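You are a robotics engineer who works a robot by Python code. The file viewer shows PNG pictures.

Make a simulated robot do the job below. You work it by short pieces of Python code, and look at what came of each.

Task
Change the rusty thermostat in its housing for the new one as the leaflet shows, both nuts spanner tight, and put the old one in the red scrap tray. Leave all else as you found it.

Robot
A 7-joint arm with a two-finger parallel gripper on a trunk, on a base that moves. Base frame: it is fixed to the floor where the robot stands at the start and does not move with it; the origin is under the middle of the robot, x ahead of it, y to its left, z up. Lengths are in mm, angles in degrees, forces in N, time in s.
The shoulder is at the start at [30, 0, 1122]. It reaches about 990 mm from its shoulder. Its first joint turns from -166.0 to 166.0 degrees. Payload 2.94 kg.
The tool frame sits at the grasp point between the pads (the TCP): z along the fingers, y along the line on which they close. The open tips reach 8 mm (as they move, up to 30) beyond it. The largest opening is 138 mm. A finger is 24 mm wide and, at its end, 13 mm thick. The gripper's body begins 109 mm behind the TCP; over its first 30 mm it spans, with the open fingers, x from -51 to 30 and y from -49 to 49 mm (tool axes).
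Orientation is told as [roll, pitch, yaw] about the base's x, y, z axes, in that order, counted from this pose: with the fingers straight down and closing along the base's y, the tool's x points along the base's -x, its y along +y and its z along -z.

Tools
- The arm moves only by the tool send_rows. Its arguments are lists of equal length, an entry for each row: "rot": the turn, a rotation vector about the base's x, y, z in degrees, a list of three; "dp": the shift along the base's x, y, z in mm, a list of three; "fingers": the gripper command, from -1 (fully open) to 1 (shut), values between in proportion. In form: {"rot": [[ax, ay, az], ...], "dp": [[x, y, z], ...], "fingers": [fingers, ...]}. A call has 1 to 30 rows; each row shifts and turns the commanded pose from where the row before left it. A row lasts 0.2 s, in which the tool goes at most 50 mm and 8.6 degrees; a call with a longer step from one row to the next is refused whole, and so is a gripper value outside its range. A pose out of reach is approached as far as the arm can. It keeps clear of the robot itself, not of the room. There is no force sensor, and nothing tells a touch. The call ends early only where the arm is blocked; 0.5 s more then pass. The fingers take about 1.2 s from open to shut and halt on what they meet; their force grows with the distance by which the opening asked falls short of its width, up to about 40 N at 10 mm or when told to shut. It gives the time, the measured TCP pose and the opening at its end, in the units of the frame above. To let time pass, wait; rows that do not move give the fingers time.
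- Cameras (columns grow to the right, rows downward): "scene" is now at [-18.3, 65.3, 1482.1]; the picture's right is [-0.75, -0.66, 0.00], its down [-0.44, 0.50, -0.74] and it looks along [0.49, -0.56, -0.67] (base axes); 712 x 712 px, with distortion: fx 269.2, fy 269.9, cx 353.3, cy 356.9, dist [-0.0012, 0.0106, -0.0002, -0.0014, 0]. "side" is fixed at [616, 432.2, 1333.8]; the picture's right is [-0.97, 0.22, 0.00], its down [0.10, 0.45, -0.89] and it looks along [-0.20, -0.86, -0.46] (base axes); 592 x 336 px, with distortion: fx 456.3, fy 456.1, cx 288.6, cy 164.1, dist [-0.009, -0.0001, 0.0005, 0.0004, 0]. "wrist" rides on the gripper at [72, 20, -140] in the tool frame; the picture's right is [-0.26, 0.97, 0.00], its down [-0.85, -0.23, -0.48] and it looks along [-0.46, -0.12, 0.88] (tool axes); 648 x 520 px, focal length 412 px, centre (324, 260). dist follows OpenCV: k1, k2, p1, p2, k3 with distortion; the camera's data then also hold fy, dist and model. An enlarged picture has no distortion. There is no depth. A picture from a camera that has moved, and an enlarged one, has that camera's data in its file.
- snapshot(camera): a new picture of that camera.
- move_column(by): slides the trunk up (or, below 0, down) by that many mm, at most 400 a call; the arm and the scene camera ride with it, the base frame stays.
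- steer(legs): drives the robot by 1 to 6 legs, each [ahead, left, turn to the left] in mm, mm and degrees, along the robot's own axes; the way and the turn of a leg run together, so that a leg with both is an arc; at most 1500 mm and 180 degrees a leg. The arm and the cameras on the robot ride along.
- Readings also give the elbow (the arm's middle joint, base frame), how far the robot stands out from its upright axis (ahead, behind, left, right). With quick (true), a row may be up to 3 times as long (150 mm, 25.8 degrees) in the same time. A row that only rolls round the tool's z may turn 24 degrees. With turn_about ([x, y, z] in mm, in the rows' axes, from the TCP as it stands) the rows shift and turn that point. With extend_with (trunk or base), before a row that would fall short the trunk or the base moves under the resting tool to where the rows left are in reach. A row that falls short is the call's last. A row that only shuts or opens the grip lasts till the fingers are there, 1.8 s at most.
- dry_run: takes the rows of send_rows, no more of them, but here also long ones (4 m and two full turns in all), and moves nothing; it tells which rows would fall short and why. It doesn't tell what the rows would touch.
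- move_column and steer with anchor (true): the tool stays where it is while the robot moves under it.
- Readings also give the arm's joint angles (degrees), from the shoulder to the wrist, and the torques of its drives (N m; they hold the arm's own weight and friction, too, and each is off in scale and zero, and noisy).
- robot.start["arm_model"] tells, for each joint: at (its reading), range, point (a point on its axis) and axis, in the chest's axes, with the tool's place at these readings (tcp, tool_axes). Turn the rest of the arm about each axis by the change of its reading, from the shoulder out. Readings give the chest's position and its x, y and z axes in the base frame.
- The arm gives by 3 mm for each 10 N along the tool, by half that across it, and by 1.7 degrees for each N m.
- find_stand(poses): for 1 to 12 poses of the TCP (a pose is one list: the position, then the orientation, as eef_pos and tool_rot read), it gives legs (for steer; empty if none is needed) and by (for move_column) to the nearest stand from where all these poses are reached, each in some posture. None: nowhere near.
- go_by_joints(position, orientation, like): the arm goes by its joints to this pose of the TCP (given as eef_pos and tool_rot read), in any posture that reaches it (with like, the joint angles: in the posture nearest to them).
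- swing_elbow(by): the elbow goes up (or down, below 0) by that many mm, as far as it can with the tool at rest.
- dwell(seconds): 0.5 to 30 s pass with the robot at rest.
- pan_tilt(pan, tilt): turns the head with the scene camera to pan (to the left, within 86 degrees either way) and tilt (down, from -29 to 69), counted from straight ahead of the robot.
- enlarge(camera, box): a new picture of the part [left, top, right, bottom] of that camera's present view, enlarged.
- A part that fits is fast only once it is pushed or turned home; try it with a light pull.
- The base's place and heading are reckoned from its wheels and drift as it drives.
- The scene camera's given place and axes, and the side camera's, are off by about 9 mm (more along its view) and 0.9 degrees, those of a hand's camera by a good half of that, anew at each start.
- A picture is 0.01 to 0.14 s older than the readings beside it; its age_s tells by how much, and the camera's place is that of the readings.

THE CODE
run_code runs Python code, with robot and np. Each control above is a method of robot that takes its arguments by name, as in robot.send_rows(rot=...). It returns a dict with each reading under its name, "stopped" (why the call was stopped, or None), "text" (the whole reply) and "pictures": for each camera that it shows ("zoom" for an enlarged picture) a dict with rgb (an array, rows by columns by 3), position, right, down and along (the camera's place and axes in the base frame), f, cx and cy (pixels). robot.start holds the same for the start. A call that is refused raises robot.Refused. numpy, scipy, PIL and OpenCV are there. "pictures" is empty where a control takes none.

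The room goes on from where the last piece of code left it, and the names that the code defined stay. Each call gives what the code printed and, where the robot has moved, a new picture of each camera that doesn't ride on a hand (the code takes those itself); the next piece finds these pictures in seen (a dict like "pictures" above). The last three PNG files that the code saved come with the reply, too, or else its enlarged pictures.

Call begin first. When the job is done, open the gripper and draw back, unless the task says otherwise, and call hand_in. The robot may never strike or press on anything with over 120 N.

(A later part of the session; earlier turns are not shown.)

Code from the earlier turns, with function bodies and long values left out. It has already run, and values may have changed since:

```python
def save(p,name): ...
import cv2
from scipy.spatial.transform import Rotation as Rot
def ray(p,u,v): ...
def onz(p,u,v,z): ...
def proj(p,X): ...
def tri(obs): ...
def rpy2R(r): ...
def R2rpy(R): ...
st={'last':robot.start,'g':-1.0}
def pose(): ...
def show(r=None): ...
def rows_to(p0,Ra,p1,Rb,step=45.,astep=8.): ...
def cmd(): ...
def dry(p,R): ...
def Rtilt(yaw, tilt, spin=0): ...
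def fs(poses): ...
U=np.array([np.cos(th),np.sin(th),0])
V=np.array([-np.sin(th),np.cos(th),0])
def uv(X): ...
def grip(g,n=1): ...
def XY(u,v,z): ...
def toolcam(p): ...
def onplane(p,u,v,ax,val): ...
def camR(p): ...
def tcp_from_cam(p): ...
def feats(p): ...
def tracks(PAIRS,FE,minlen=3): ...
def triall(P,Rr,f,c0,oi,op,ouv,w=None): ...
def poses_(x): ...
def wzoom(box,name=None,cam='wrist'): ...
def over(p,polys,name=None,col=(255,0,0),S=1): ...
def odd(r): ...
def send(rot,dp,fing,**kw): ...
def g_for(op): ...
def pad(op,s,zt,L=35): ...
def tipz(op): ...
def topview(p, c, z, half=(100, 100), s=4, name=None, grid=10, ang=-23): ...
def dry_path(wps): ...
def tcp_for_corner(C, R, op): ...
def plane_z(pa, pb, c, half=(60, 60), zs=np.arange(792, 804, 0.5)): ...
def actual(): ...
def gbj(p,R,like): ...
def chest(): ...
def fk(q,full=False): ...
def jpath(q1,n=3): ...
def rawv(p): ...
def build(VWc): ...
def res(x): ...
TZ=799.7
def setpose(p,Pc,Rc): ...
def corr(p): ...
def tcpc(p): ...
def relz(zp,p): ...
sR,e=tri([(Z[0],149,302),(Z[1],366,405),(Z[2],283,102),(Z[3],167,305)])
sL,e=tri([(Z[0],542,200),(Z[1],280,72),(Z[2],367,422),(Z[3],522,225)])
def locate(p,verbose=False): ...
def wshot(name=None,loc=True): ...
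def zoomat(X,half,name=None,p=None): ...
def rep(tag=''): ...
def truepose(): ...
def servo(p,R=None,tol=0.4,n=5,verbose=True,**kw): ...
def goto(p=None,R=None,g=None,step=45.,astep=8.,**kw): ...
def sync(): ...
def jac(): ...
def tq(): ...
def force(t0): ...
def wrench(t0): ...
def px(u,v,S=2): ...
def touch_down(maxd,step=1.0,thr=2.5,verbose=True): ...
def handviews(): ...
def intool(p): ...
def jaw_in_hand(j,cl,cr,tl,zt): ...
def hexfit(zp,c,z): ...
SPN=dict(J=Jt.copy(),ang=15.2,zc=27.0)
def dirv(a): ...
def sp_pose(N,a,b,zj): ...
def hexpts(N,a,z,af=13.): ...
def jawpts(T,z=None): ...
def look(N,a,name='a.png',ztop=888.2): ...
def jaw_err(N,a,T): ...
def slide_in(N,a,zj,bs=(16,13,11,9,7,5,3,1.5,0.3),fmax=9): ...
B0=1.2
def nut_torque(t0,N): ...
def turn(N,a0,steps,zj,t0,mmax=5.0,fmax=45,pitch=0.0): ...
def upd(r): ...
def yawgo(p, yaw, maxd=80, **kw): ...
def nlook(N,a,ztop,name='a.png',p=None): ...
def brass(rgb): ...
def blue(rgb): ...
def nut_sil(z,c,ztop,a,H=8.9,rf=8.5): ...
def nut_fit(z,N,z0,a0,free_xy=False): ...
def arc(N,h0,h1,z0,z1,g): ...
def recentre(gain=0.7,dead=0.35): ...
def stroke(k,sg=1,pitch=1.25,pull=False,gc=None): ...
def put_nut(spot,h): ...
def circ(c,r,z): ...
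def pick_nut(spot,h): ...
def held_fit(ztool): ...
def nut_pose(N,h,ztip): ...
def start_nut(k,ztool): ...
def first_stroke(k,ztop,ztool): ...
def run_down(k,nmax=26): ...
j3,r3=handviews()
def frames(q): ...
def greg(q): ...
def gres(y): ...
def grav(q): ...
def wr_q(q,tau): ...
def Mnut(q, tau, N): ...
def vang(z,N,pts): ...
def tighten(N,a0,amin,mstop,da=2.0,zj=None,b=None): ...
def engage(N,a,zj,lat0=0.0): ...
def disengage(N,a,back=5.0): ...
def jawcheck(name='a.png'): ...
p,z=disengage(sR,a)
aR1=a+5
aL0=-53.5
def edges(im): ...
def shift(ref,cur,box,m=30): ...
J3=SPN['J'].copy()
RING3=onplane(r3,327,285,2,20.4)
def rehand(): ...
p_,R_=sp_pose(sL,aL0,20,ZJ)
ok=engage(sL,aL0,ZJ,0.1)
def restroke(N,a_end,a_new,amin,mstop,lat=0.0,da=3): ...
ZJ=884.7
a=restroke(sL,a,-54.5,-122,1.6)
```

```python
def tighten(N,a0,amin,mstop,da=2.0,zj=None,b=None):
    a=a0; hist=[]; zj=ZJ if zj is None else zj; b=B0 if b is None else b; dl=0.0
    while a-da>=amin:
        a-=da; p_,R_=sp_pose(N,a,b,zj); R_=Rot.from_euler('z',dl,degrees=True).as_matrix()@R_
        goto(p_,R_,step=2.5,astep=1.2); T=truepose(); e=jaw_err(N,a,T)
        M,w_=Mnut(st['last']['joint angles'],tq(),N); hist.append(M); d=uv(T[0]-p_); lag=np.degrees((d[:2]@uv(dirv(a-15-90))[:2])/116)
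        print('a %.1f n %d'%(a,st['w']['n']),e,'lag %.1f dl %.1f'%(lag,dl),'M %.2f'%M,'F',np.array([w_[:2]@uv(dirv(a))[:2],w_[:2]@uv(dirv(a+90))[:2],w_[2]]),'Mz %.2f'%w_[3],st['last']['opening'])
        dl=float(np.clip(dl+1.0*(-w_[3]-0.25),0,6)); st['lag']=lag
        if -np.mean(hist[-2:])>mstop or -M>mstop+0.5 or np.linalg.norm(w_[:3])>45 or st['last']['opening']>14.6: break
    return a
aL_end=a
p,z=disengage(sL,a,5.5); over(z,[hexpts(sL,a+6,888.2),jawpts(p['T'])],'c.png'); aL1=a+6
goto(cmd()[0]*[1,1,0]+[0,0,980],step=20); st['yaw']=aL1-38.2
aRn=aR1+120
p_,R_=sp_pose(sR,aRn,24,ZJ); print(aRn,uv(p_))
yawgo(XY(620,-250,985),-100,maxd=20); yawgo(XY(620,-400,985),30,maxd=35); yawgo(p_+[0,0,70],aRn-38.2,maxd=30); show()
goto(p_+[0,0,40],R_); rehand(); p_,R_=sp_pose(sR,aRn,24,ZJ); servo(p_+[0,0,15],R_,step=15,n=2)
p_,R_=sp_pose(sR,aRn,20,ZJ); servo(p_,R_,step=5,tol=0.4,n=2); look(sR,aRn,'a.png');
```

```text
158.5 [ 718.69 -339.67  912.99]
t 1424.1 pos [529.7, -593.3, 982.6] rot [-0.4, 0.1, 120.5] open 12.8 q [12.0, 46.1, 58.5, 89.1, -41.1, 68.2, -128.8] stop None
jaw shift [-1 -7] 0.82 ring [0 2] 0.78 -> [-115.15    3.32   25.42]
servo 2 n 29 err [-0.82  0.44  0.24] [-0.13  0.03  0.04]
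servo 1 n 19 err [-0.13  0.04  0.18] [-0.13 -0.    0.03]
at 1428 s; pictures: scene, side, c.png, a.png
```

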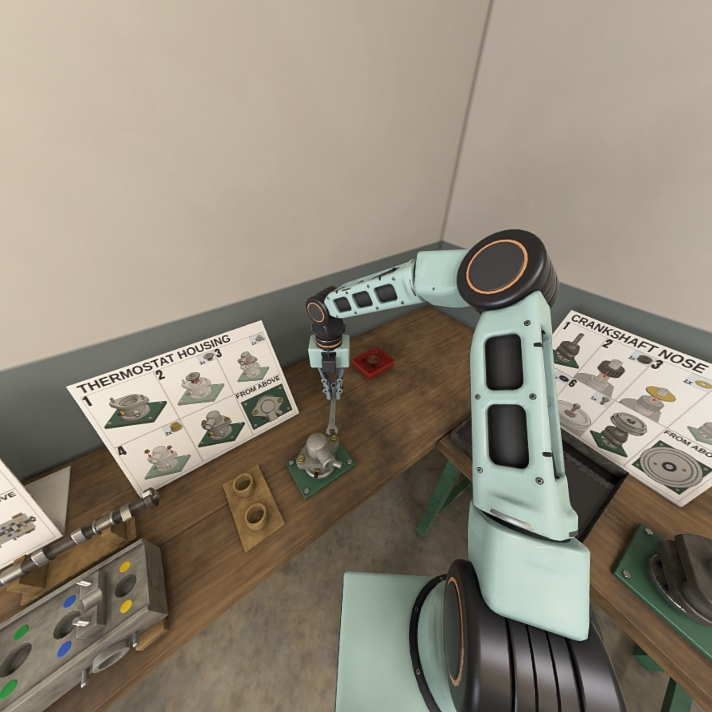

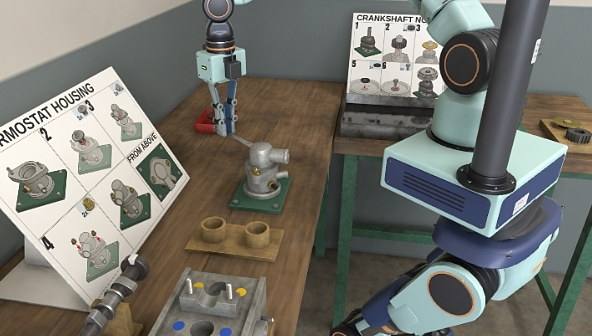

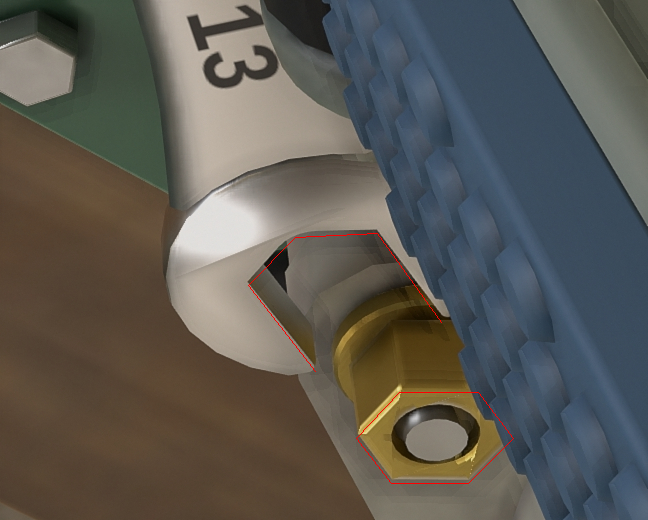

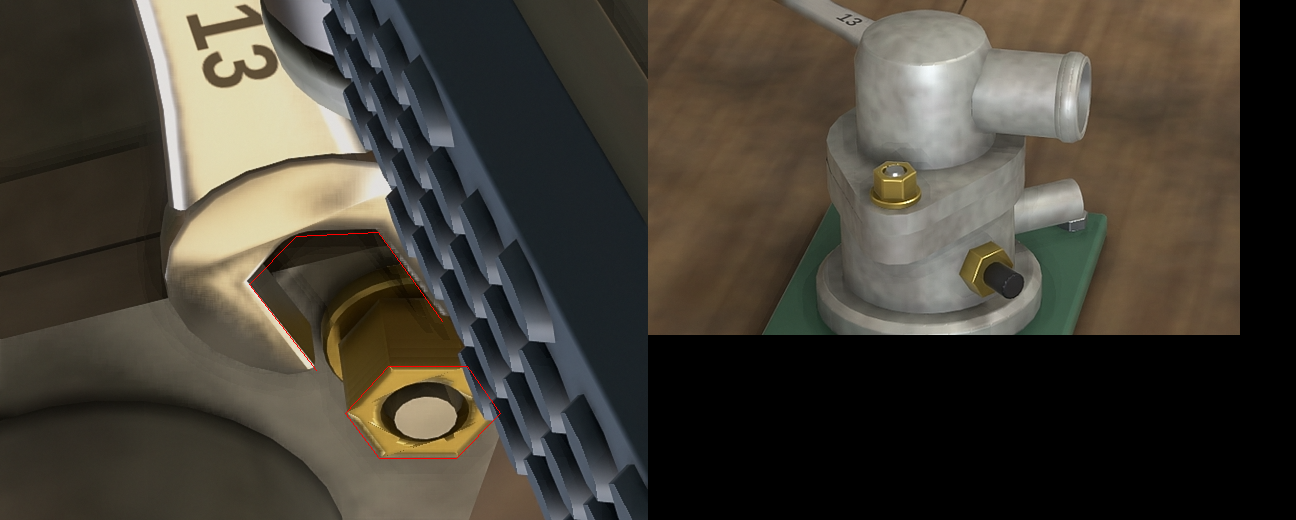

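```python
ok=engage(sR,aRn,ZJ,0.1); print(ok); look(sR,aRn,'a.png')
if ok:
    st['tag']='tight'; a=tighten(sR,aRn,36,2.0,da=3); look(sR,a+6,'b.png'); show()
```

```text
0 14 [ 14.11   0.08 884.36   0.15] Fa 0.2
0 12.5 [ 12.25   0.1  884.33  -0.05] Fa 0.5
0 11 [ 10.41   0.16 884.4   -0.08] Fa 0.6
0 9 [  8.51  -0.16 884.79  -0.06] Fa 0.6
0 7 [  6.45   0.13 884.37   0.08] Fa 0.1
0 5 [  4.33  -0.1  885.09   0.11] Fa 0.7
0 3 [  2.96  -0.21 884.63   0.  ] Fa 0.2
0 1.5 [  1.37   0.06 884.09  -0.02] Fa 0.6
0 0.7 [  1.44   0.02 884.28   0.  ] Fa 2.3
True
a 155.5 n 39 [  1.38   0.26 884.03  -0.04] lag -0.2 dl 0.0 M 0.11 F [ 0.88 -1.36  1.11] Mz -0.02 12.8
a 152.5 n 40 [  1.49  -0.46 884.43   0.87] lag 1.0 dl 0.0 M -1.07 F [7.1  3.65 2.36] Mz -0.47 12.8
a 149.5 n 34 [  1.36  -0.85 884.29   1.09] lag 1.4 dl 0.2 M -0.63 F [3.02 0.8  1.57] Mz -0.47 13.5
a 146.5 n 35 [  1.22  -0.87 883.87   1.14] lag 1.4 dl 0.4 M -0.72 F [ 4.5   1.76 -0.31] Mz -0.41 13.5
a 143.5 n 40 [  1.52  -0.78 884.62   1.34] lag 1.6 dl 0.6 M -0.69 F [1.93 2.27 1.25] Mz -0.38 13.5
a 140.5 n 52 [  1.36  -0.65 884.43   1.24] lag 1.4 dl 0.7 M -1.31 F [7.39 5.81 1.77] Mz -0.45 13.5
a 137.5 n 41 [  1.35  -1.01 884.37   1.48] lag 1.9 dl 0.9 M -1.14 F [4.59 5.72 2.24] Mz -0.37 13.5
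a 134.5 n 44 [  1.47  -0.66 884.72   1.48] lag 1.7 dl 1.1 M -0.84 F [5.31 3.91 1.05] Mz -0.26 12.8
a 131.5 n 54 [  1.61  -0.52 884.6    1.39] lag 1.5 dl 1.1 M -1.08 F [6.02 4.63 2.51] Mz -0.41 12.8
a 128.5 n 50 [  1.6   -0.44 884.79   1.74] lag 1.8 dl 1.2 M -1.24 F [8.79 5.69 1.17] Mz -0.38 12.8
a 125.5 n 64 [  1.5   -0.52 884.62   1.95] lag 2.1 dl 1.4 M -1.29 F [6.55 6.67 0.1 ] Mz -0.37 12.8
a 122.5 n 78 [  1.32  -0.54 884.44   2.14] lag 2.2 dl 1.5 M -0.96 F [4.46 4.44 1.56] Mz -0.35 12.8
a 119.5 n 85 [  1.3   -0.63 884.79   1.81] lag 1.9 dl 1.6 M -0.98 F [4.   5.79 2.72] Mz -0.22 12.8
a 116.5 n 68 [  1.6   -0.59 884.92   2.11] lag 2.3 dl 1.5 M -1.39 F [5.99 8.16 2.91] Mz -0.32 12.8
a 113.5 n 93 [  1.38  -0.38 884.67   1.97] lag 2.0 dl 1.6 M -0.96 F [5.08 4.38 1.78] Mz -0.34 12.8
a 110.5 n 97 [  1.42  -0.37 884.8    2.06] lag 2.1 dl 1.7 M -1.12 F [4.67 7.82 2.1 ] Mz -0.11 12.8
a 107.5 n 97 [  1.33  -0.52 884.64   1.82] lag 1.9 dl 1.6 M -1.34 F [ 5.91  7.84 -0.24] Mz -0.31 12.8
a 104.5 n 108 [  1.45  -0.69 884.77   2.24] lag 2.4 dl 1.6 M -1.41 F [ 6.62  7.94 -0.06] Mz -0.35 13.2
a 101.5 n 107 [  1.38  -1.07 884.66   2.84] lag 3.1 dl 1.7 M -2.19 F [ 7.41 12.23  0.67] Mz -0.63 13.2
OFF by [ 9.8  -4.36 -0.02] 2.71
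a 98.5 n 97 [  1.65  -3.66 885.02   4.29] lag 5.7 dl 2.1 M -3.60 F [ 7.75 21.24  3.37] Mz -1.05 13.6
t 1452.5 pos [406.2, -586.1, 913.1] rot [-1.7, 0.2, 64.5] open 13.6 q [20.9, 32.6, 45.8, 115.9, -33.6, 43.3, -81.9] stop None
at 1453 s; pictures: scene, side, a.png, b.png
```

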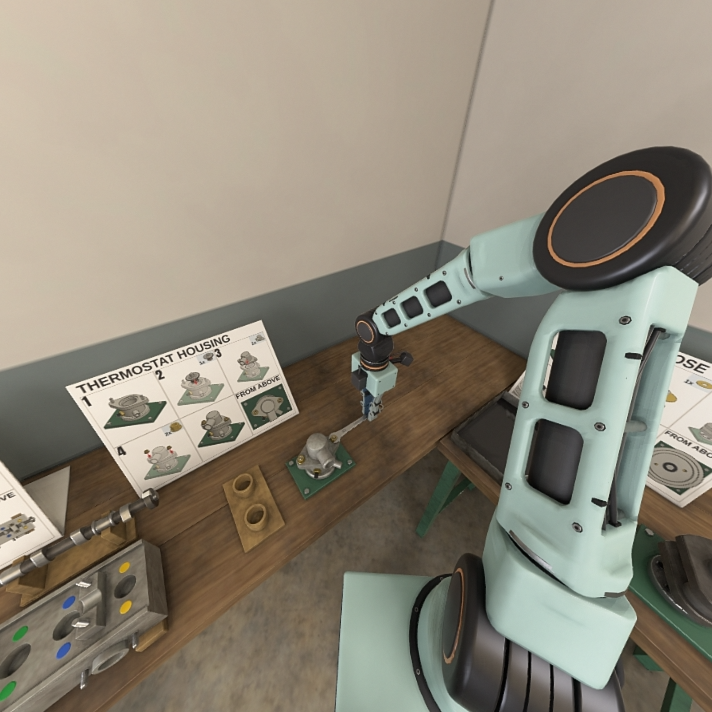

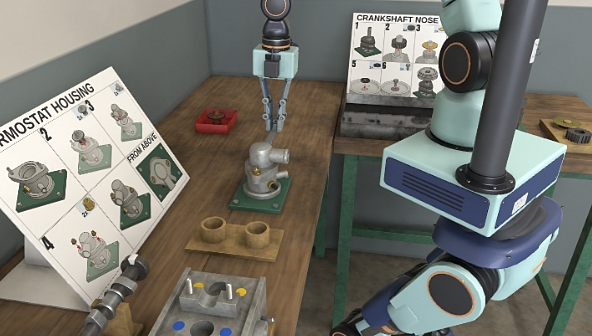

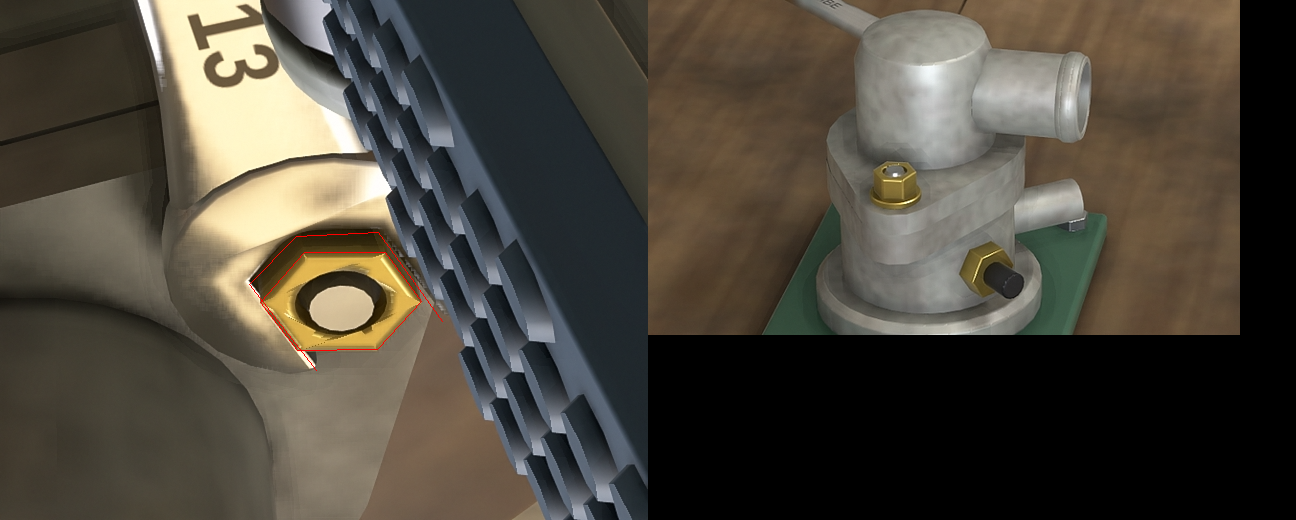

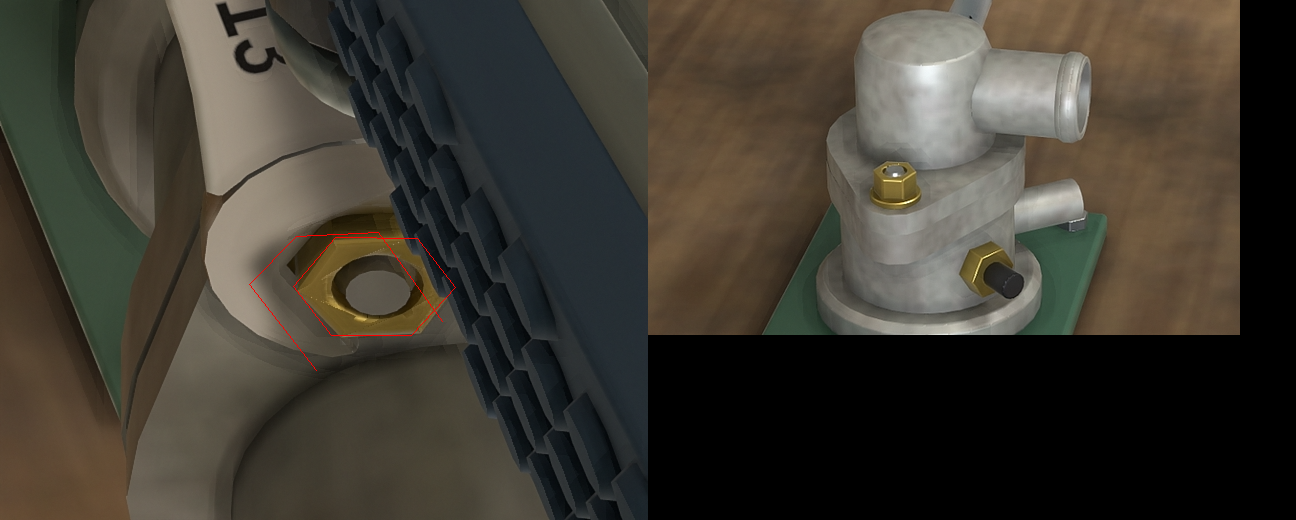

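```python
for aa in (101.5,104.5,107,109):
    p_,R_=sp_pose(sR,aa,B0+0.3,ZJ); goto(p_,R_,step=2.5,astep=1.2); print(aa,jaw_err(sR,aa,truepose()),Mnut(st['last']['joint angles'],tq(),sR)[0],st['last']['opening'])
p,z=disengage(sR,109,0); over(z,[hexpts(sR,109,887.8),jawpts(p['T'])],'c.png'); aR2=109
goto(cmd()[0]*[1,1,0]+[0,0,980],step=20); st['yaw']=aR2-38.2
aLn=aL1+60
p_,R_=sp_pose(sL,aLn,24,ZJ); print(aLn,uv(p_))
yawgo(XY(620,-380,985),0,maxd=35); yawgo(XY(590,-250,985),-50,maxd=25); yawgo(p_+[0,0,70],aLn-38.2,maxd=20); show()
goto(p_+[0,0,40],R_); rehand(); p_,R_=sp_pose(sL,aLn,24,ZJ); servo(p_+[0,0,15],R_,step=15,n=2)
p_,R_=sp_pose(sL,aLn,20,ZJ); servo(p_,R_,step=5,tol=0.4,n=2); look(sL,aLn,'a.png');
```

```text
101.5 [  1.87  -3.77 885.03   1.12] -2.0633044535057152 13.6
104.5 [  1.46  -1.06 885.17   0.01] -0.6126281182651734 13.3
107 [  1.18  -0.08 884.9   -0.39] 0.04420052447330198 12.9
109 [  1.18  -0.05 884.66  -0.62] 0.12189441699087392 12.9
-54.5 [547.08 -46.43 913.12]
t 1468.7 pos [483.3, -254.6, 982.5] rot [-0.1, -0.1, -93.0] open 12.9 q [-35.4, 13.6, 32.8, 121.3, -9.9, 47.8, 104.6] stop None
jaw shift [ -2 -15] 0.83 ring [-1  0] 0.63 -> [-115.01    3.34   26.23]
servo 1 n 45 err [ 0.25 -0.01 -0.18] [-0.2   0.08  0.11]
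servo 2 n 24 err [-0.04 -0.36  0.31] [0.3  0.41 0.24]
at 1473 s; pictures: scene, side, c.png, a.png
```

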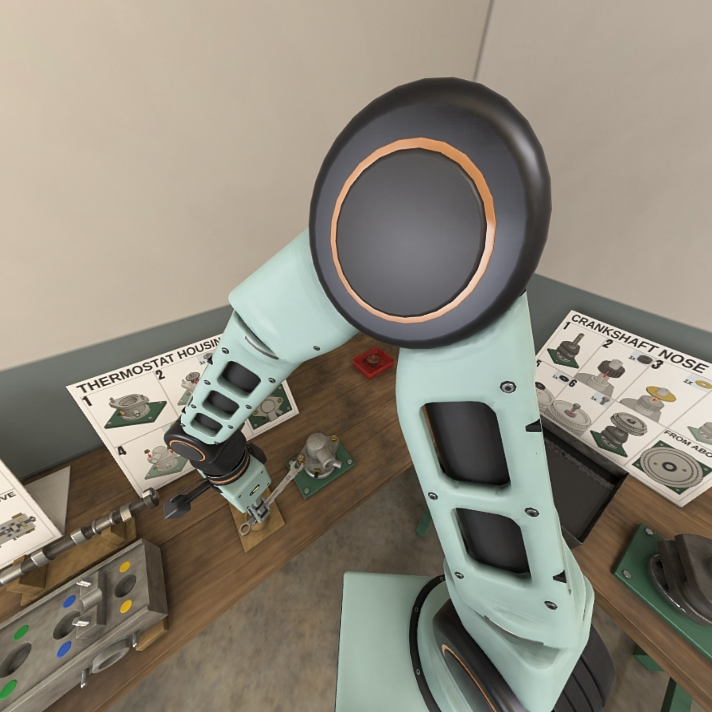

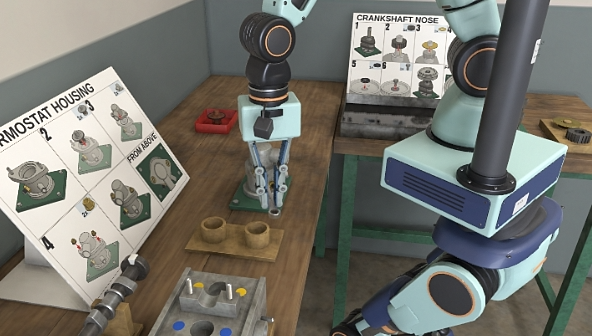

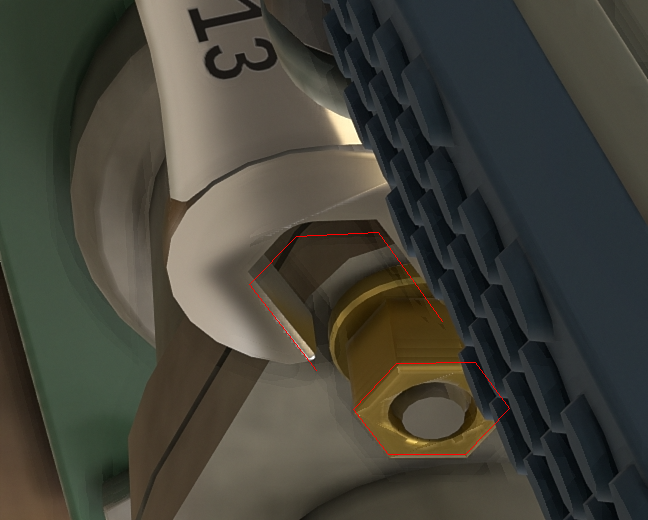

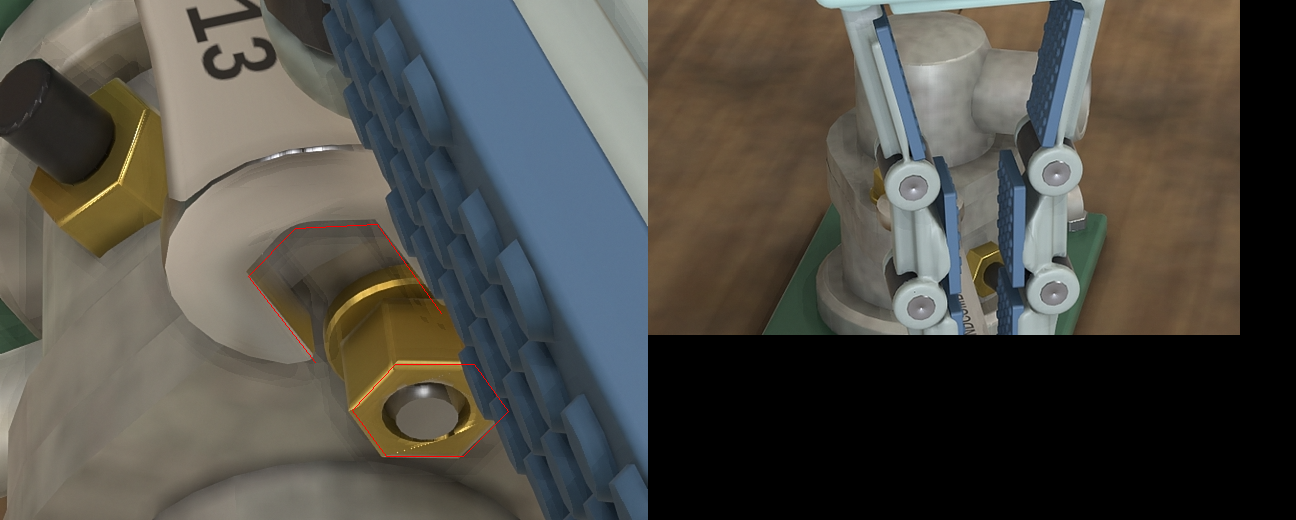

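```python
ZJ=885.0
ok=engage(sL,aLn,ZJ,0.1); print(ok); look(sL,aLn,'a.png')
if ok:
    st['tag']='tight'; a=tighten(sL,aLn,-120,2.7,da=1.5); look(sL,a+9,'b.png'); show()
```

```text
0 14 [ 14.38   0.28 884.77   0.22] Fa -0.1
0 12.5 [ 12.6    0.07 885.74   0.26] Fa -0.4
0 11 [ 11.69  -0.06 884.89   0.36] Fa -0.1
0 9 [  8.98   0.32 884.66   0.11] Fa 0.1
0 7 [  6.99  -0.01 886.39   0.27] Fa -0.3
0 5 [  6.36   0.18 886.18   0.23] Fa 0.6
0 3 [  3.21   0.24 885.32   0.3 ] Fa -0.2
0 1.5 [  1.04   0.25 885.48   0.34] Fa 0.1
0 0.7 [  0.61   0.27 884.67   0.22] Fa 1.5
True
a -56.0 n 30 [  1.14   0.11 885.04   0.32] lag 0.2 dl 0.0 M -0.32 F [ 1.46  1.81 -1.21] Mz -0.08 12.9
a -57.5 n 33 [  1.23   0.21 884.86   0.22] lag 0.1 dl 0.0 M -0.04 F [ 1.2 -1.2  0.1] Mz -0.14 12.9
a -59.0 n 33 [  1.06   0.14 886.02   0.28] lag 0.2 dl 0.0 M 0.12 F [-0.4  -2.25  0.61] Mz -0.14 12.9
a -60.5 n 45 [  1.55  -0.51 886.34   0.97] lag 1.2 dl 0.0 M -1.09 F [0.93 4.37 1.01] Mz -0.57 12.9
a -62.0 n 43 [  1.29  -0.75 886.     1.32] lag 1.6 dl 0.3 M -1.34 F [ 1.74  6.72 -2.2 ] Mz -0.54 12.8
a -63.5 n 48 [  1.19  -1.06 885.63   1.36] lag 1.8 dl 0.6 M -1.09 F [ 2.3   4.   -3.44] Mz -0.58 12.8
a -65.0 n 43 [  1.76  -0.88 885.96   1.63] lag 2.0 dl 0.9 M -1.45 F [ 2.63  8.12 -2.67] Mz -0.46 12.8
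a -66.5 n 45 [  1.1   -0.53 885.41   1.69] lag 1.8 dl 1.2 M -1.17 F [ 3.47  6.06 -1.59] Mz -0.39 12.8
a -68.0 n 41 [  1.44  -0.78 885.95   1.98] lag 2.2 dl 1.3 M -0.93 F [ 4.12  4.45 -0.87] Mz -0.32 12.8
a -69.5 n 51 [  1.32  -0.79 885.67   2.08] lag 2.3 dl 1.4 M -1.48 F [ 5.11  8.84 -2.77] Mz -0.36 12.8
a -71.0 n 50 [  1.28  -0.69 885.33   2.13] lag 2.3 dl 1.5 M -1.53 F [ 3.19 10.81 -2.25] Mz -0.23 12.8
a -72.5 n 51 [  1.32  -0.75 885.67   2.07] lag 2.3 dl 1.5 M -1.30 F [2.05 7.23 0.18] Mz -0.42 12.8
a -74.0 n 44 [  1.39  -0.59 886.04   2.3 ] lag 2.4 dl 1.6 M -1.49 F [ 2.1   8.68 -3.11] Mz -0.45 12.8
a -75.5 n 55 [  1.35  -0.5  886.28   2.41] lag 2.5 dl 1.8 M -1.41 F [ 1.89  8.93 -0.66] Mz -0.35 12.8
a -77.0 n 45 [  1.25  -0.61 885.25   2.5 ] lag 2.6 dl 1.9 M -1.47 F [3.46 9.23 0.86] Mz -0.34 12.8
a -78.5 n 48 [  1.36  -0.96 885.95   3.32] lag 3.6 dl 2.0 M -2.24 F [ 3.56 12.76 -0.63] Mz -0.70 12.8
OFF by [-8.21  4.2  -0.53] 2.24
a -80.0 n 53 [  1.05  -1.79 885.86   4.23] lag 4.7 dl 2.5 M -2.71 F [ 2.6  15.84 -2.77] Mz -0.83 12.8
OFF by [-11.01   4.49   0.47] 2.69
a -81.5 n 57 [  1.5   -2.99 885.49   4.93] lag 6.0 dl 3.1 M -3.54 F [ 3.59 21.63 -5.01] Mz -0.97 13.6
t 1492.9 pos [531.9, -287.9, 914.7] rot [-1.7, -0.4, -114.6] open 13.6 q [-41.0, 28.2, 23.0, 113.3, -14.9, 43.3, 125.1] stop None
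at 1493 s; pictures: scene, side, a.png, b.png
```

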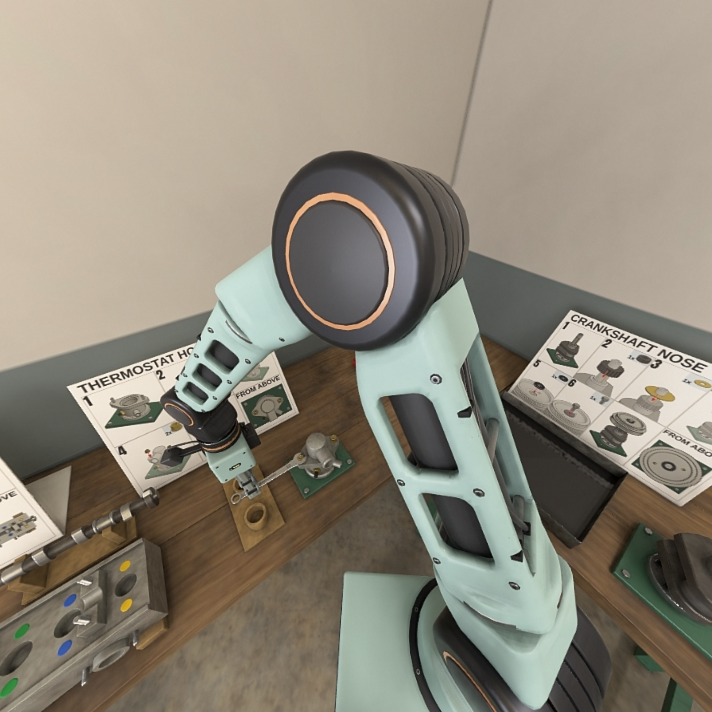

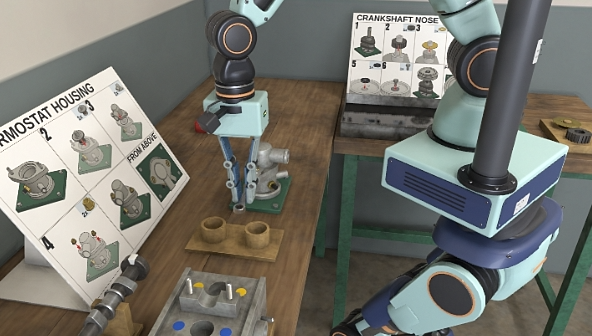

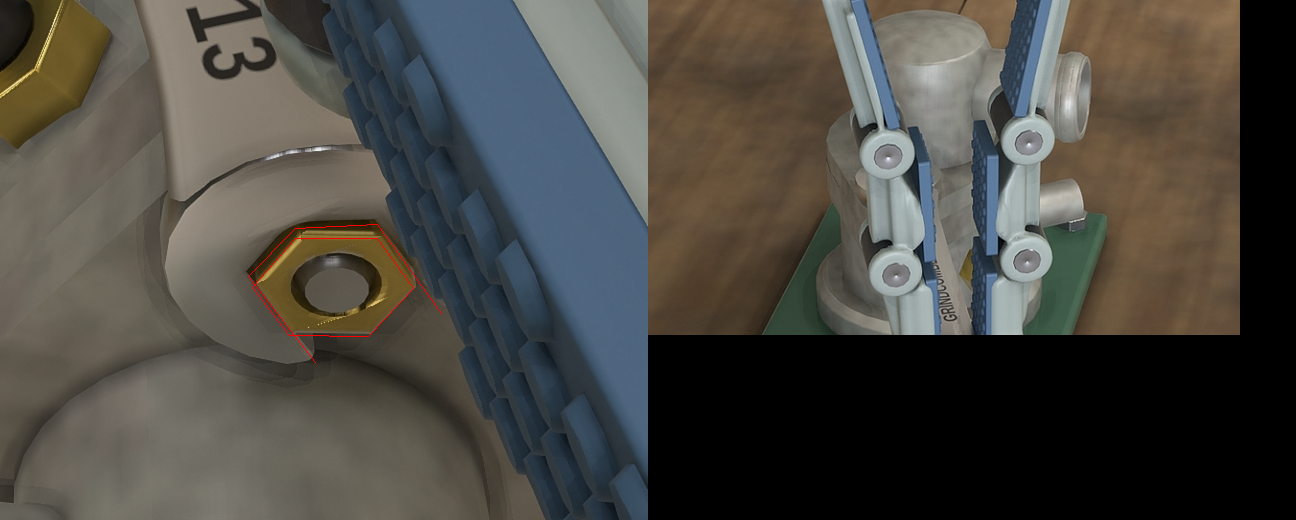

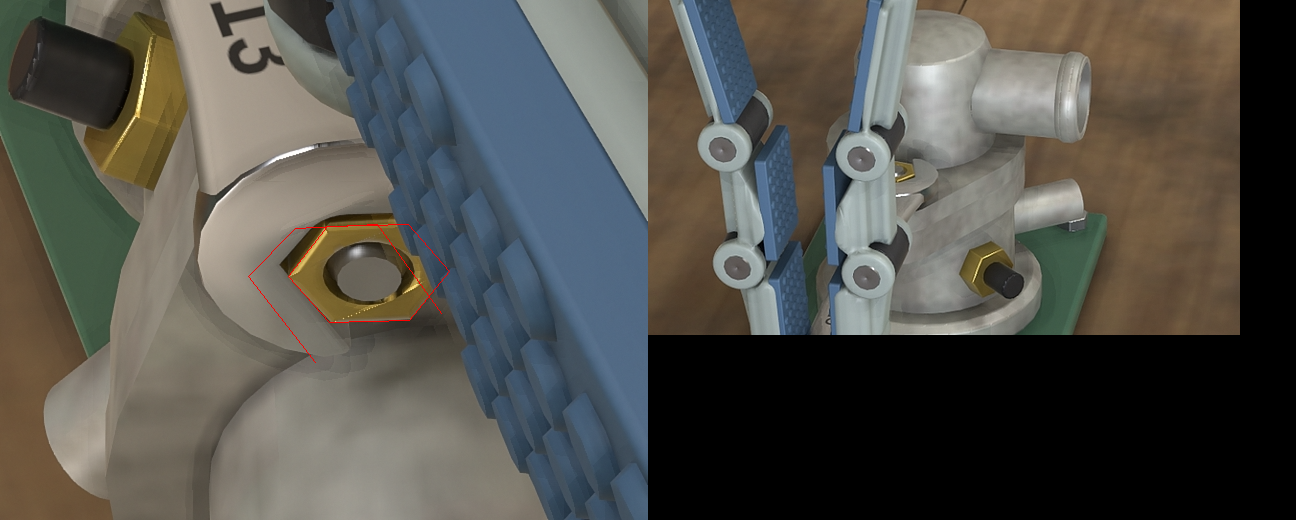

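```python
for aa in (-79,-76,-73.5,-71.5):
    p_,R_=sp_pose(sL,aa,B0+0.3,ZJ); goto(p_,R_,step=2.5,astep=1.2); print(aa,jaw_err(sL,aa,truepose()),Mnut(st['last']['joint angles'],tq(),sL)[0],st['last']['opening'])
p,z=disengage(sL,-71.5,0); over(z,[hexpts(sL,-71.5,887.8),jawpts(p['T'])],'c.png')
goto(cmd()[0]*[1,1,0]+[0,0,985],step=20); st['yaw']=-71.5-38.2
yawgo(XY(600,-400,985),-10,maxd=35)
spot=XY(635,-705,0); print(dry(spot+[0,0,TZ+28],Rtilt(82,0)))
yawgo(XY(610,-580,930),60,maxd=35); yawgo(spot+[0,0,880],82); show(); sync()
goto(spot+[0,0,TZ+29.5+10],Rtilt(82,0),step=15); upd(robot.dwell(seconds=0.5))
goto(cmd()[0]-[0,0,2]); f=touch_down(14,thr=2.5); print(f)
goto(cmd()[0]+[0,0,1.3])
for o in (12,16): grip(g_for(o))
goto(cmd()[0]+[0,0,1.2]); grip(g_for(28)); goto(cmd()[0]+[0,0,12],step=6); upd(robot.dwell(seconds=0.5)); p=wshot(); over(p,[],'a.png',S=2)
goto(cmd()[0]+[0,0,90]-30*U+40*V,step=25); show()
```

```text
-79 [  1.92  -3.84 884.97   1.95] -2.3468757033198973 13.6
-76 [  1.41  -1.19 884.89   0.52] -0.7608474905934115 13.3
-73.5 [  1.61  -0.21 885.22  -0.11] 0.1671359070873679 13.0
-71.5 [  1.42  -0.35 886.08  -0.05] -0.28191242249321674 13.0
every row is in reach
t 1509.8 pos [307.4, -896.9, 880.9] rot [-0.2, 0.3, 82.4] open 13.0 q [27.3, 66.3, 42.9, 55.7, -41.3, 70.6, -135.7] stop None
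836.2 834.8 [-0.03 -0.17  0.33] | 835.2 832.2 [0.03 0.79 0.79] | 834.2 831.8 [-0.04 -0.06  0.57] | 833.2 831.4 [-0.51  0.18  0.41] | 832.2 831.1 [0.28 0.36 0.26] | 831.2 830.6 [ 0.17  0.04 -0.48] | 830.2 830.6 [ 0.08  0.21 -2.87] | 
[ 0.08  0.21 -2.87]
t 1521.9 pos [296.6, -847.9, 933.2] rot [0.4, 0.0, 81.8] open 28.0 q [33.3, 55.4, 46.1, 71.6, -39.7, 68.9, -130.3] stop None
at 1522 s; pictures: scene, side, c.png, a.png
```

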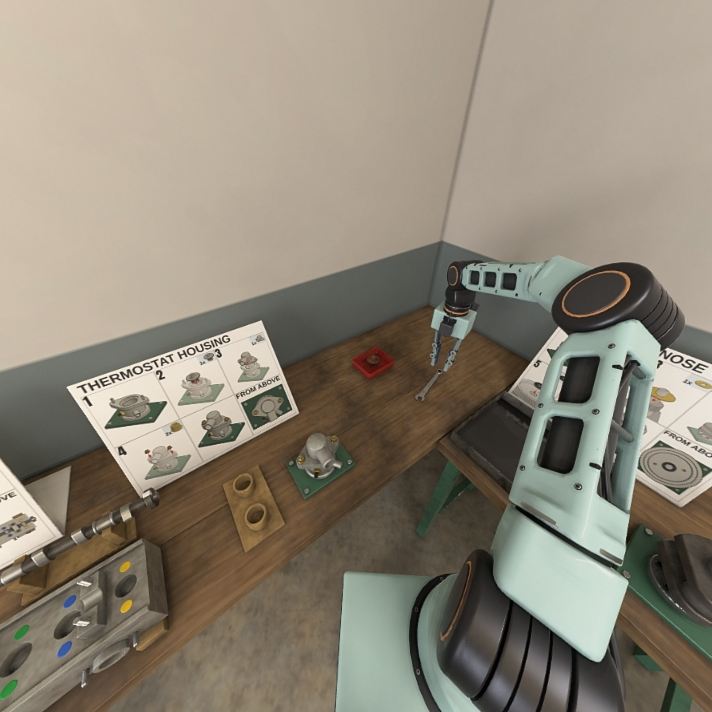

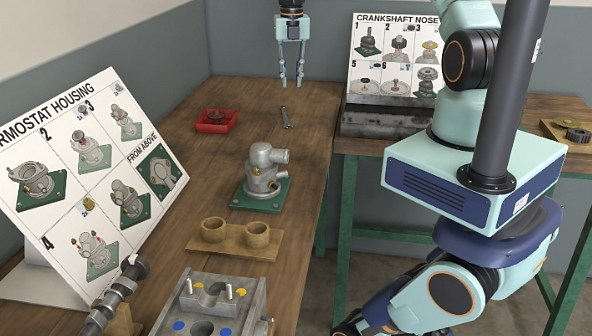

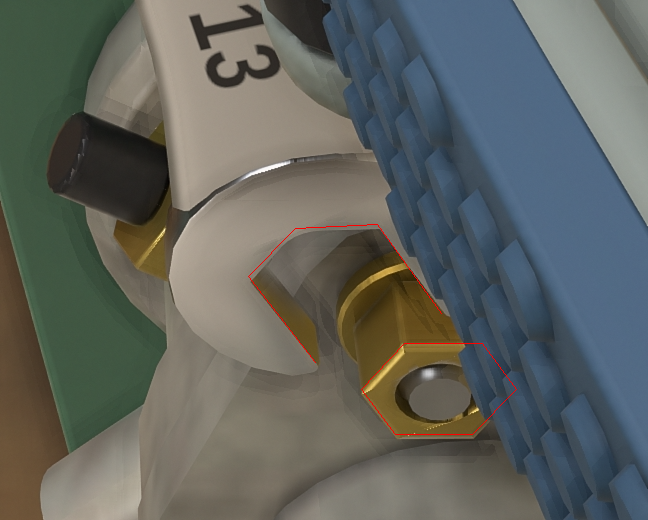

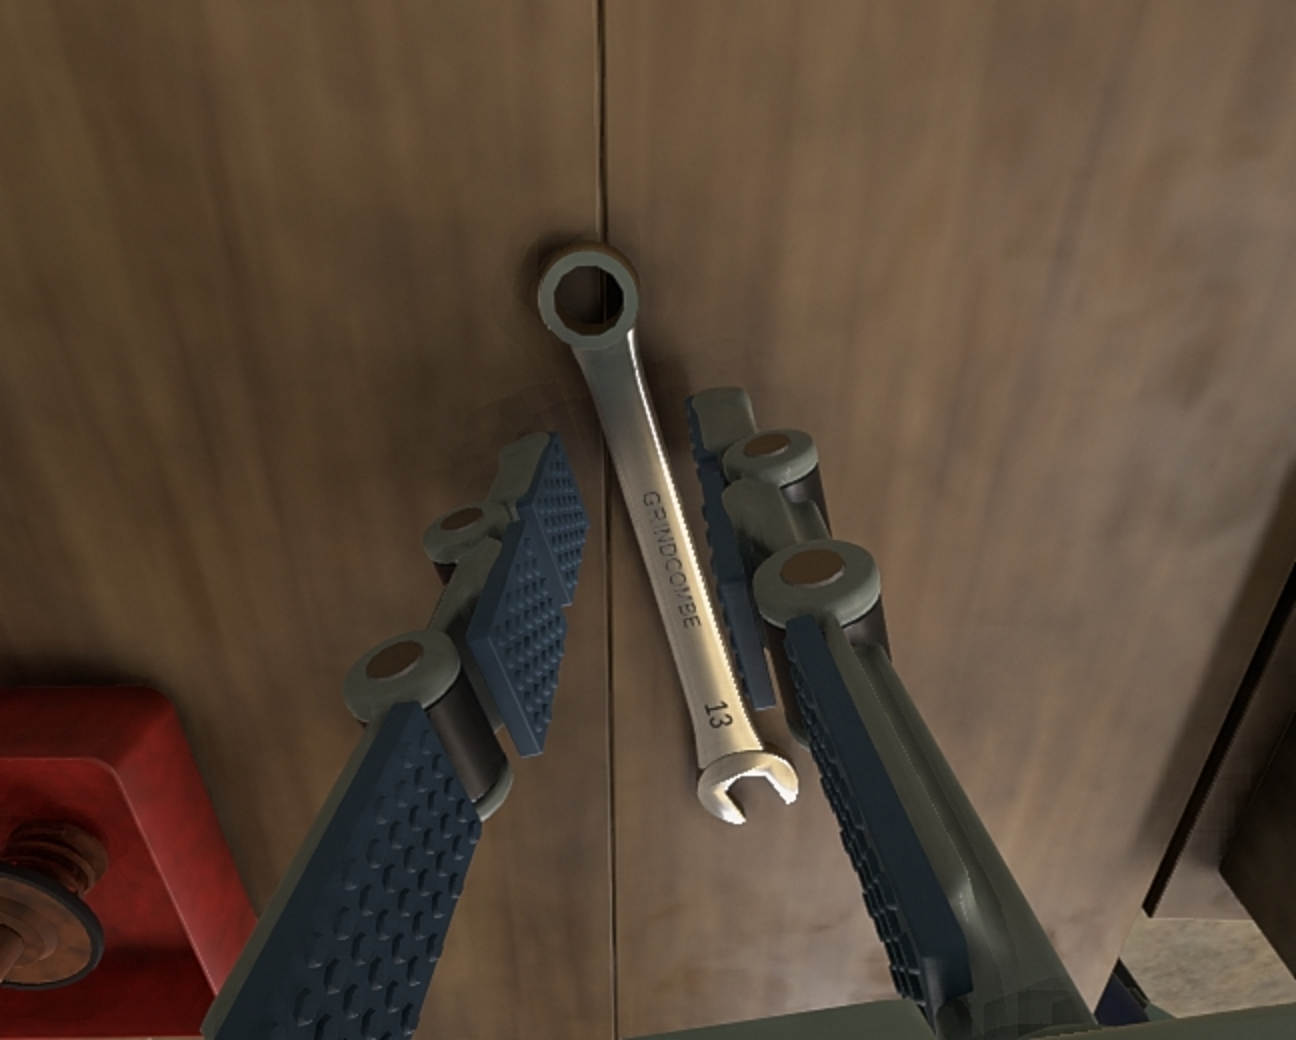

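```python
sync(); show(); print(uv(st['last']['elbow']), st['last']['trunk travel left (down, up)'])
ringS=onz(p,*px(588,295),809.4); t13=onz(p,*px(719,714),805.3); jawS=onz(p,*px(748,788),805.8)
dS=ringS-t13; dS[2]=0; dS/=np.linalg.norm(dS); hdS=np.degrees(np.arctan2(dS[1],dS[0])); print(uv(ringS),uv(t13),uv(jawS),'heading',hdS)
Cs=t13+dS*3; Cs[2]=TZ
Rg=Rtilt(hdS,58,180)
def far(u,v,hd,dz=0,tl=58):
    R=Rtilt(hd,tl,180); return tcp_for_corner(XY(u,v,TZ+dz),R,15),R
pre=tcp_for_corner(Cs+[0,0,90],Rg,30)
print(uv(pre),dry_path([(pre,Rtilt(hdS,25,180)),(pre,Rg),(tcp_for_corner(Cs,Rg,30),Rg)]))
for (u,v,hd) in [(862,-800,-98),(855,-800,-98),(850,-800,-98),(865,-805,-94)]:
    print(u,v,hd,dry_path([(pre,Rtilt(hdS,25,180)),(pre,Rg),far(660,-760,hd,25),far(u,v,hd,25),far(u,v,hd,0)])[:220])
```

```text
t 1522.4 pos [296.6, -847.9, 933.0] rot [0.4, -0.1, 81.8] open 28.0 q [33.2, 55.6, 46.1, 71.4, -39.7, 69.1, -130.4] stop None
[ 311.79 -500.35 1307.4 ] [-342.0, 111.0]
[ 642.25 -740.66  809.4 ] [ 611.52 -624.48  805.3 ] [ 602.26 -596.71  805.8 ] heading -98.18533395367514
[ 607.44 -609.02  915.71] every row is in reach
862 -800 -98 every row is in reach
855 -800 -98 every row is in reach
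850 -800 -98 every row is in reach
865 -805 -94 every row is in reach
at 1522 s; pictures: scene, side
```

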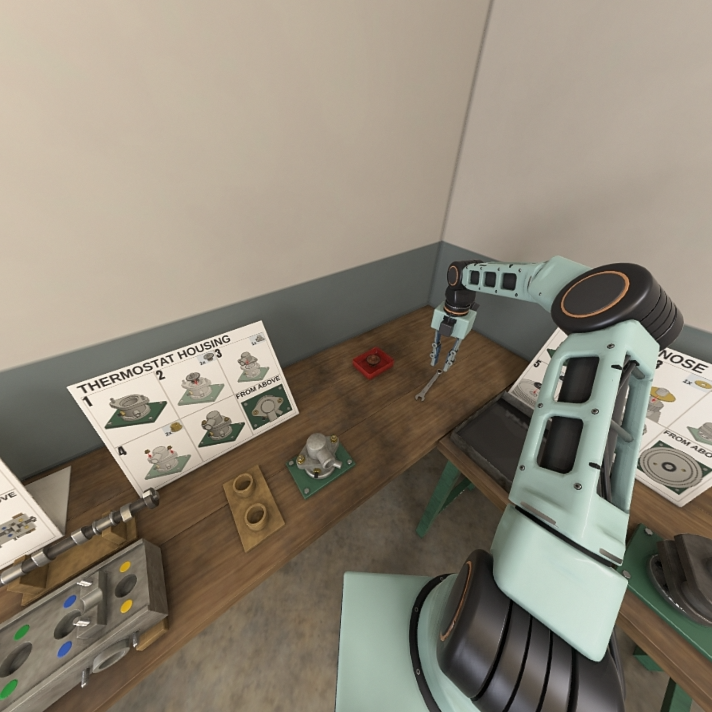

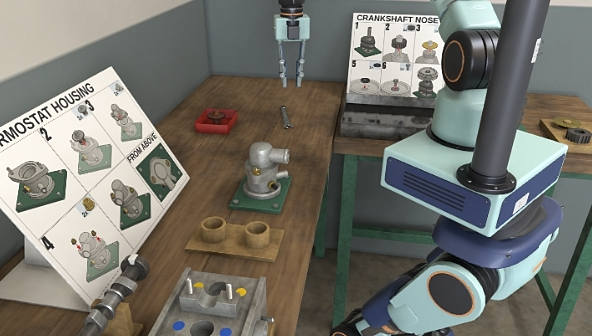

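```python
goto(pre+[0,0,20],Rtilt(hdS,25,180),g=g_for(30)); show(); print(uv(st['last']['elbow']))
goto(pre,Rg); show(); print(uv(st['last']['elbow']))
r=upd(robot.move_column(by=-60,anchor=True)); print(odd(r)); sync(); show(); print(uv(st['last']['elbow']))
goto(tcp_for_corner(Cs+[0,0,25],Rg,30),Rg,step=15); upd(robot.dwell(seconds=0.5)); show(); print(uv(st['last']['elbow']))
p=wshot(); print(p['n'],uv(p['T'][0]-cmd()[0])); over(p,[np.array([t13]),np.array([ringS])],'a.png',S=2);
```

```text
t 1523.6 pos [318.5, -796.3, 937.3] rot [-0.3, 25.2, 82.1] open 30.1 q [24.6, 34.8, 34.5, 107.1, -62.6, 38.4, -93.6] stop None
[ 312.87 -408.2  1401.  ]
t 1525.0 pos [320.6, -795.0, 915.3] rot [-0.5, 58.1, 81.9] open 30.1 q [4.7, 40.3, 19.9, 124.1, -122.6, 57.1, -25.0] stop None
[ 389.58 -381.62 1376.6 ]
[]
t 1527.0 pos [320.3, -794.9, 915.3] rot [-0.5, 57.9, 82.1] open 30.1 q [5.5, 31.0, 21.0, 125.0, -115.3, 52.1, -33.0] stop None
[ 356.37 -353.02 1357.9 ]
t 1528.8 pos [320.1, -799.5, 850.0] rot [0.4, 58.2, 82.2] open 30.1 q [3.6, 41.7, 18.9, 122.9, -122.1, 57.6, -25.0] stop None
[ 394.27 -385.49 1313.6 ]
0 [ 1.96 -1.5   0.51]
at 1529 s; pictures: scene, side, a.png
```

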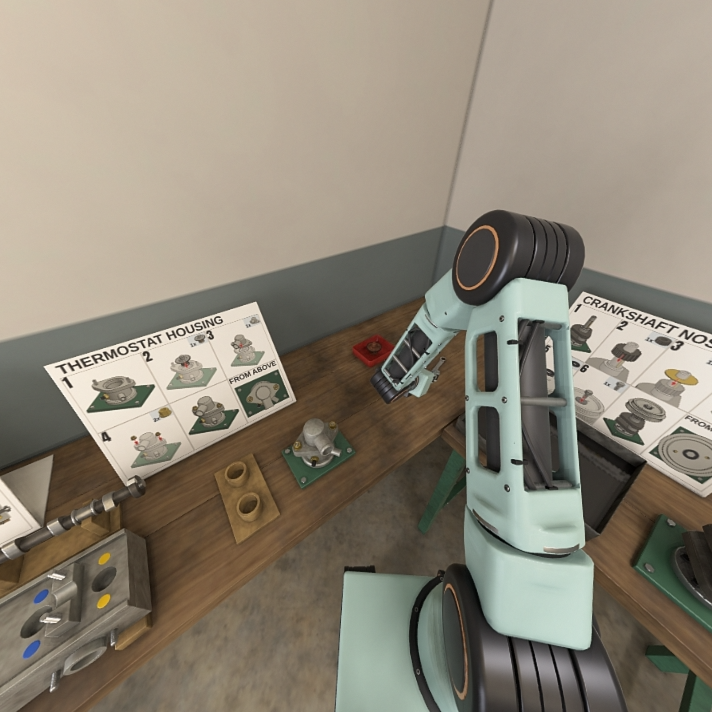

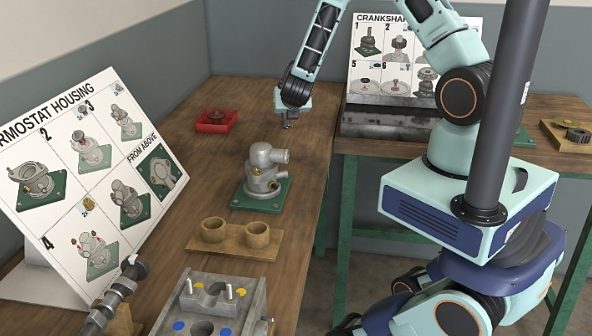

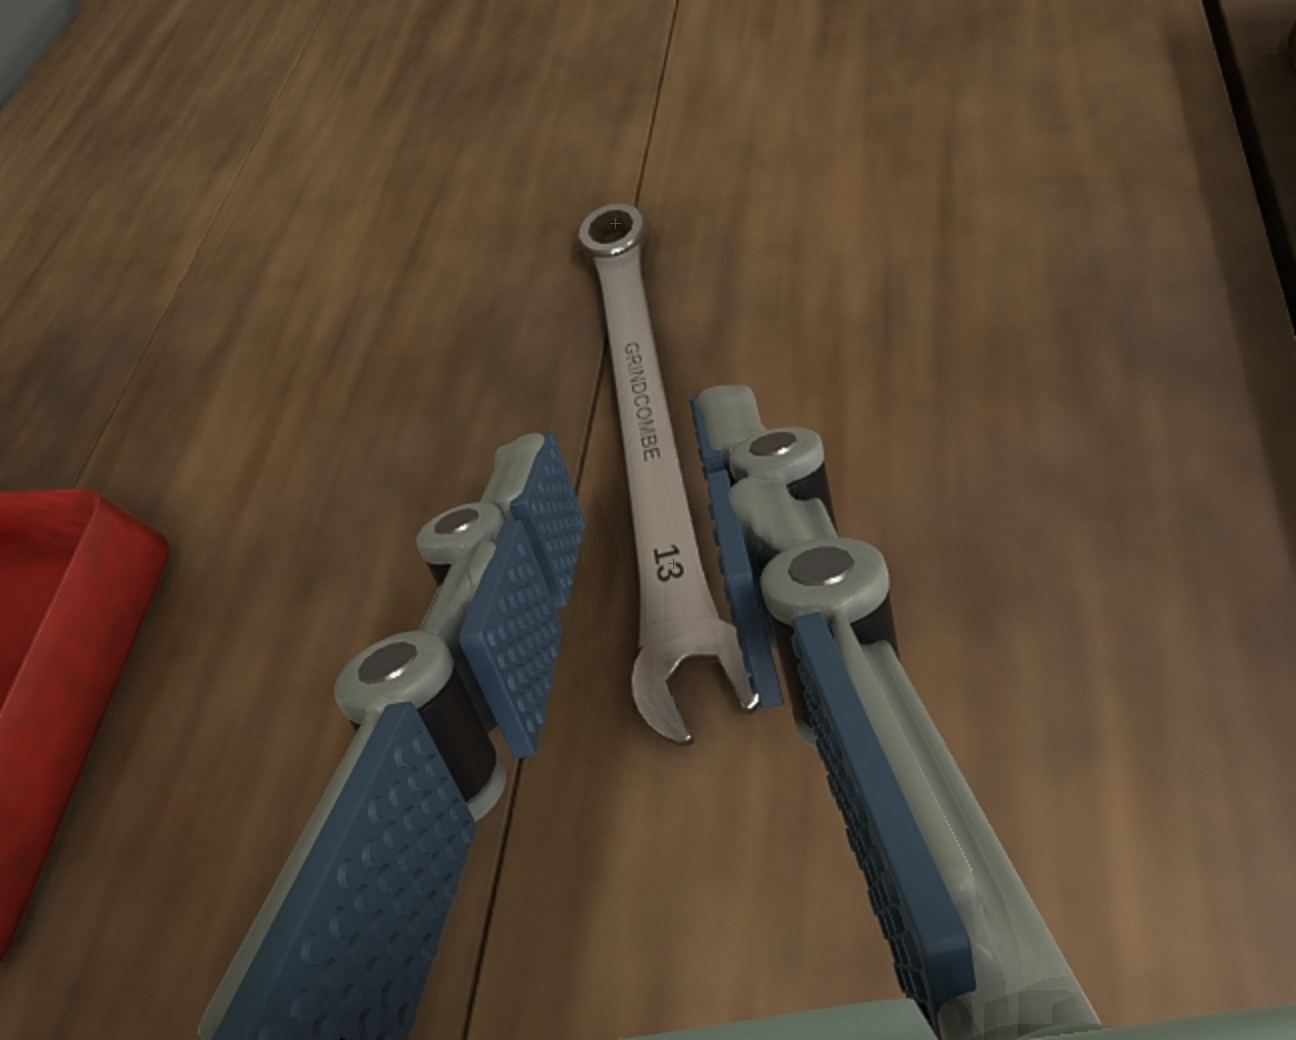

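```python
t13b=onz(p,*px(668,563),805.3); ringb=onz(p,*px(611,226),809.4); print(uv(t13b),uv(ringb))
st['cmd']=p['T']; Cs=t13b+dS*3; Cs[2]=TZ
goto(tcp_for_corner(Cs+[0,0,5],Rg,30),Rg,step=6,g=g_for(26)); upd(robot.dwell(seconds=0.5))
f=touch_down(10,thr=2.5); print(f)
goto(cmd()[0]+[0,0,1.2])
for o in (20,16,10,0): r=grip(g_for(o)); print(r['opening'],end=' ')
upd(robot.dwell(seconds=0.5)); pa=wshot('a.png'); 
tA,RA=pa['T']; GRIPZ=tA[2]; print(uv(tA))
goto(cmd()[0]+[0,0,22],step=5); show(); pb=wshot('b.png')
```

```text
[ 612.88 -624.68  805.3 ] [ 643.45 -739.62  809.4 ]
829.7 829.1 [-0.38  0.7   0.59] | 828.7 827.5 [-0.09  0.12  0.33] | 827.7 826.7 [ 0.01 -0.29 -0.59] | 826.7 826.4 [ 0.23 -0.13 -1.5 ] | 825.7 826.3 [ 0.02  0.37 -1.98] | 824.7 826.3 [ 0.14  0.18 -4.3 ] | 
[ 0.14  0.18 -4.3 ]
19.8 16.2 16.2 16.2 [ 607.72 -609.69  826.28]
t 1542.3 pos [317.6, -795.8, 846.6] rot [0.4, 58.0, 81.6] open 16.2 q [4.1, 41.9, 19.6, 123.0, -121.5, 58.2, -25.1] stop None
at 1542 s; pictures: scene, side, a.png, b.png
```

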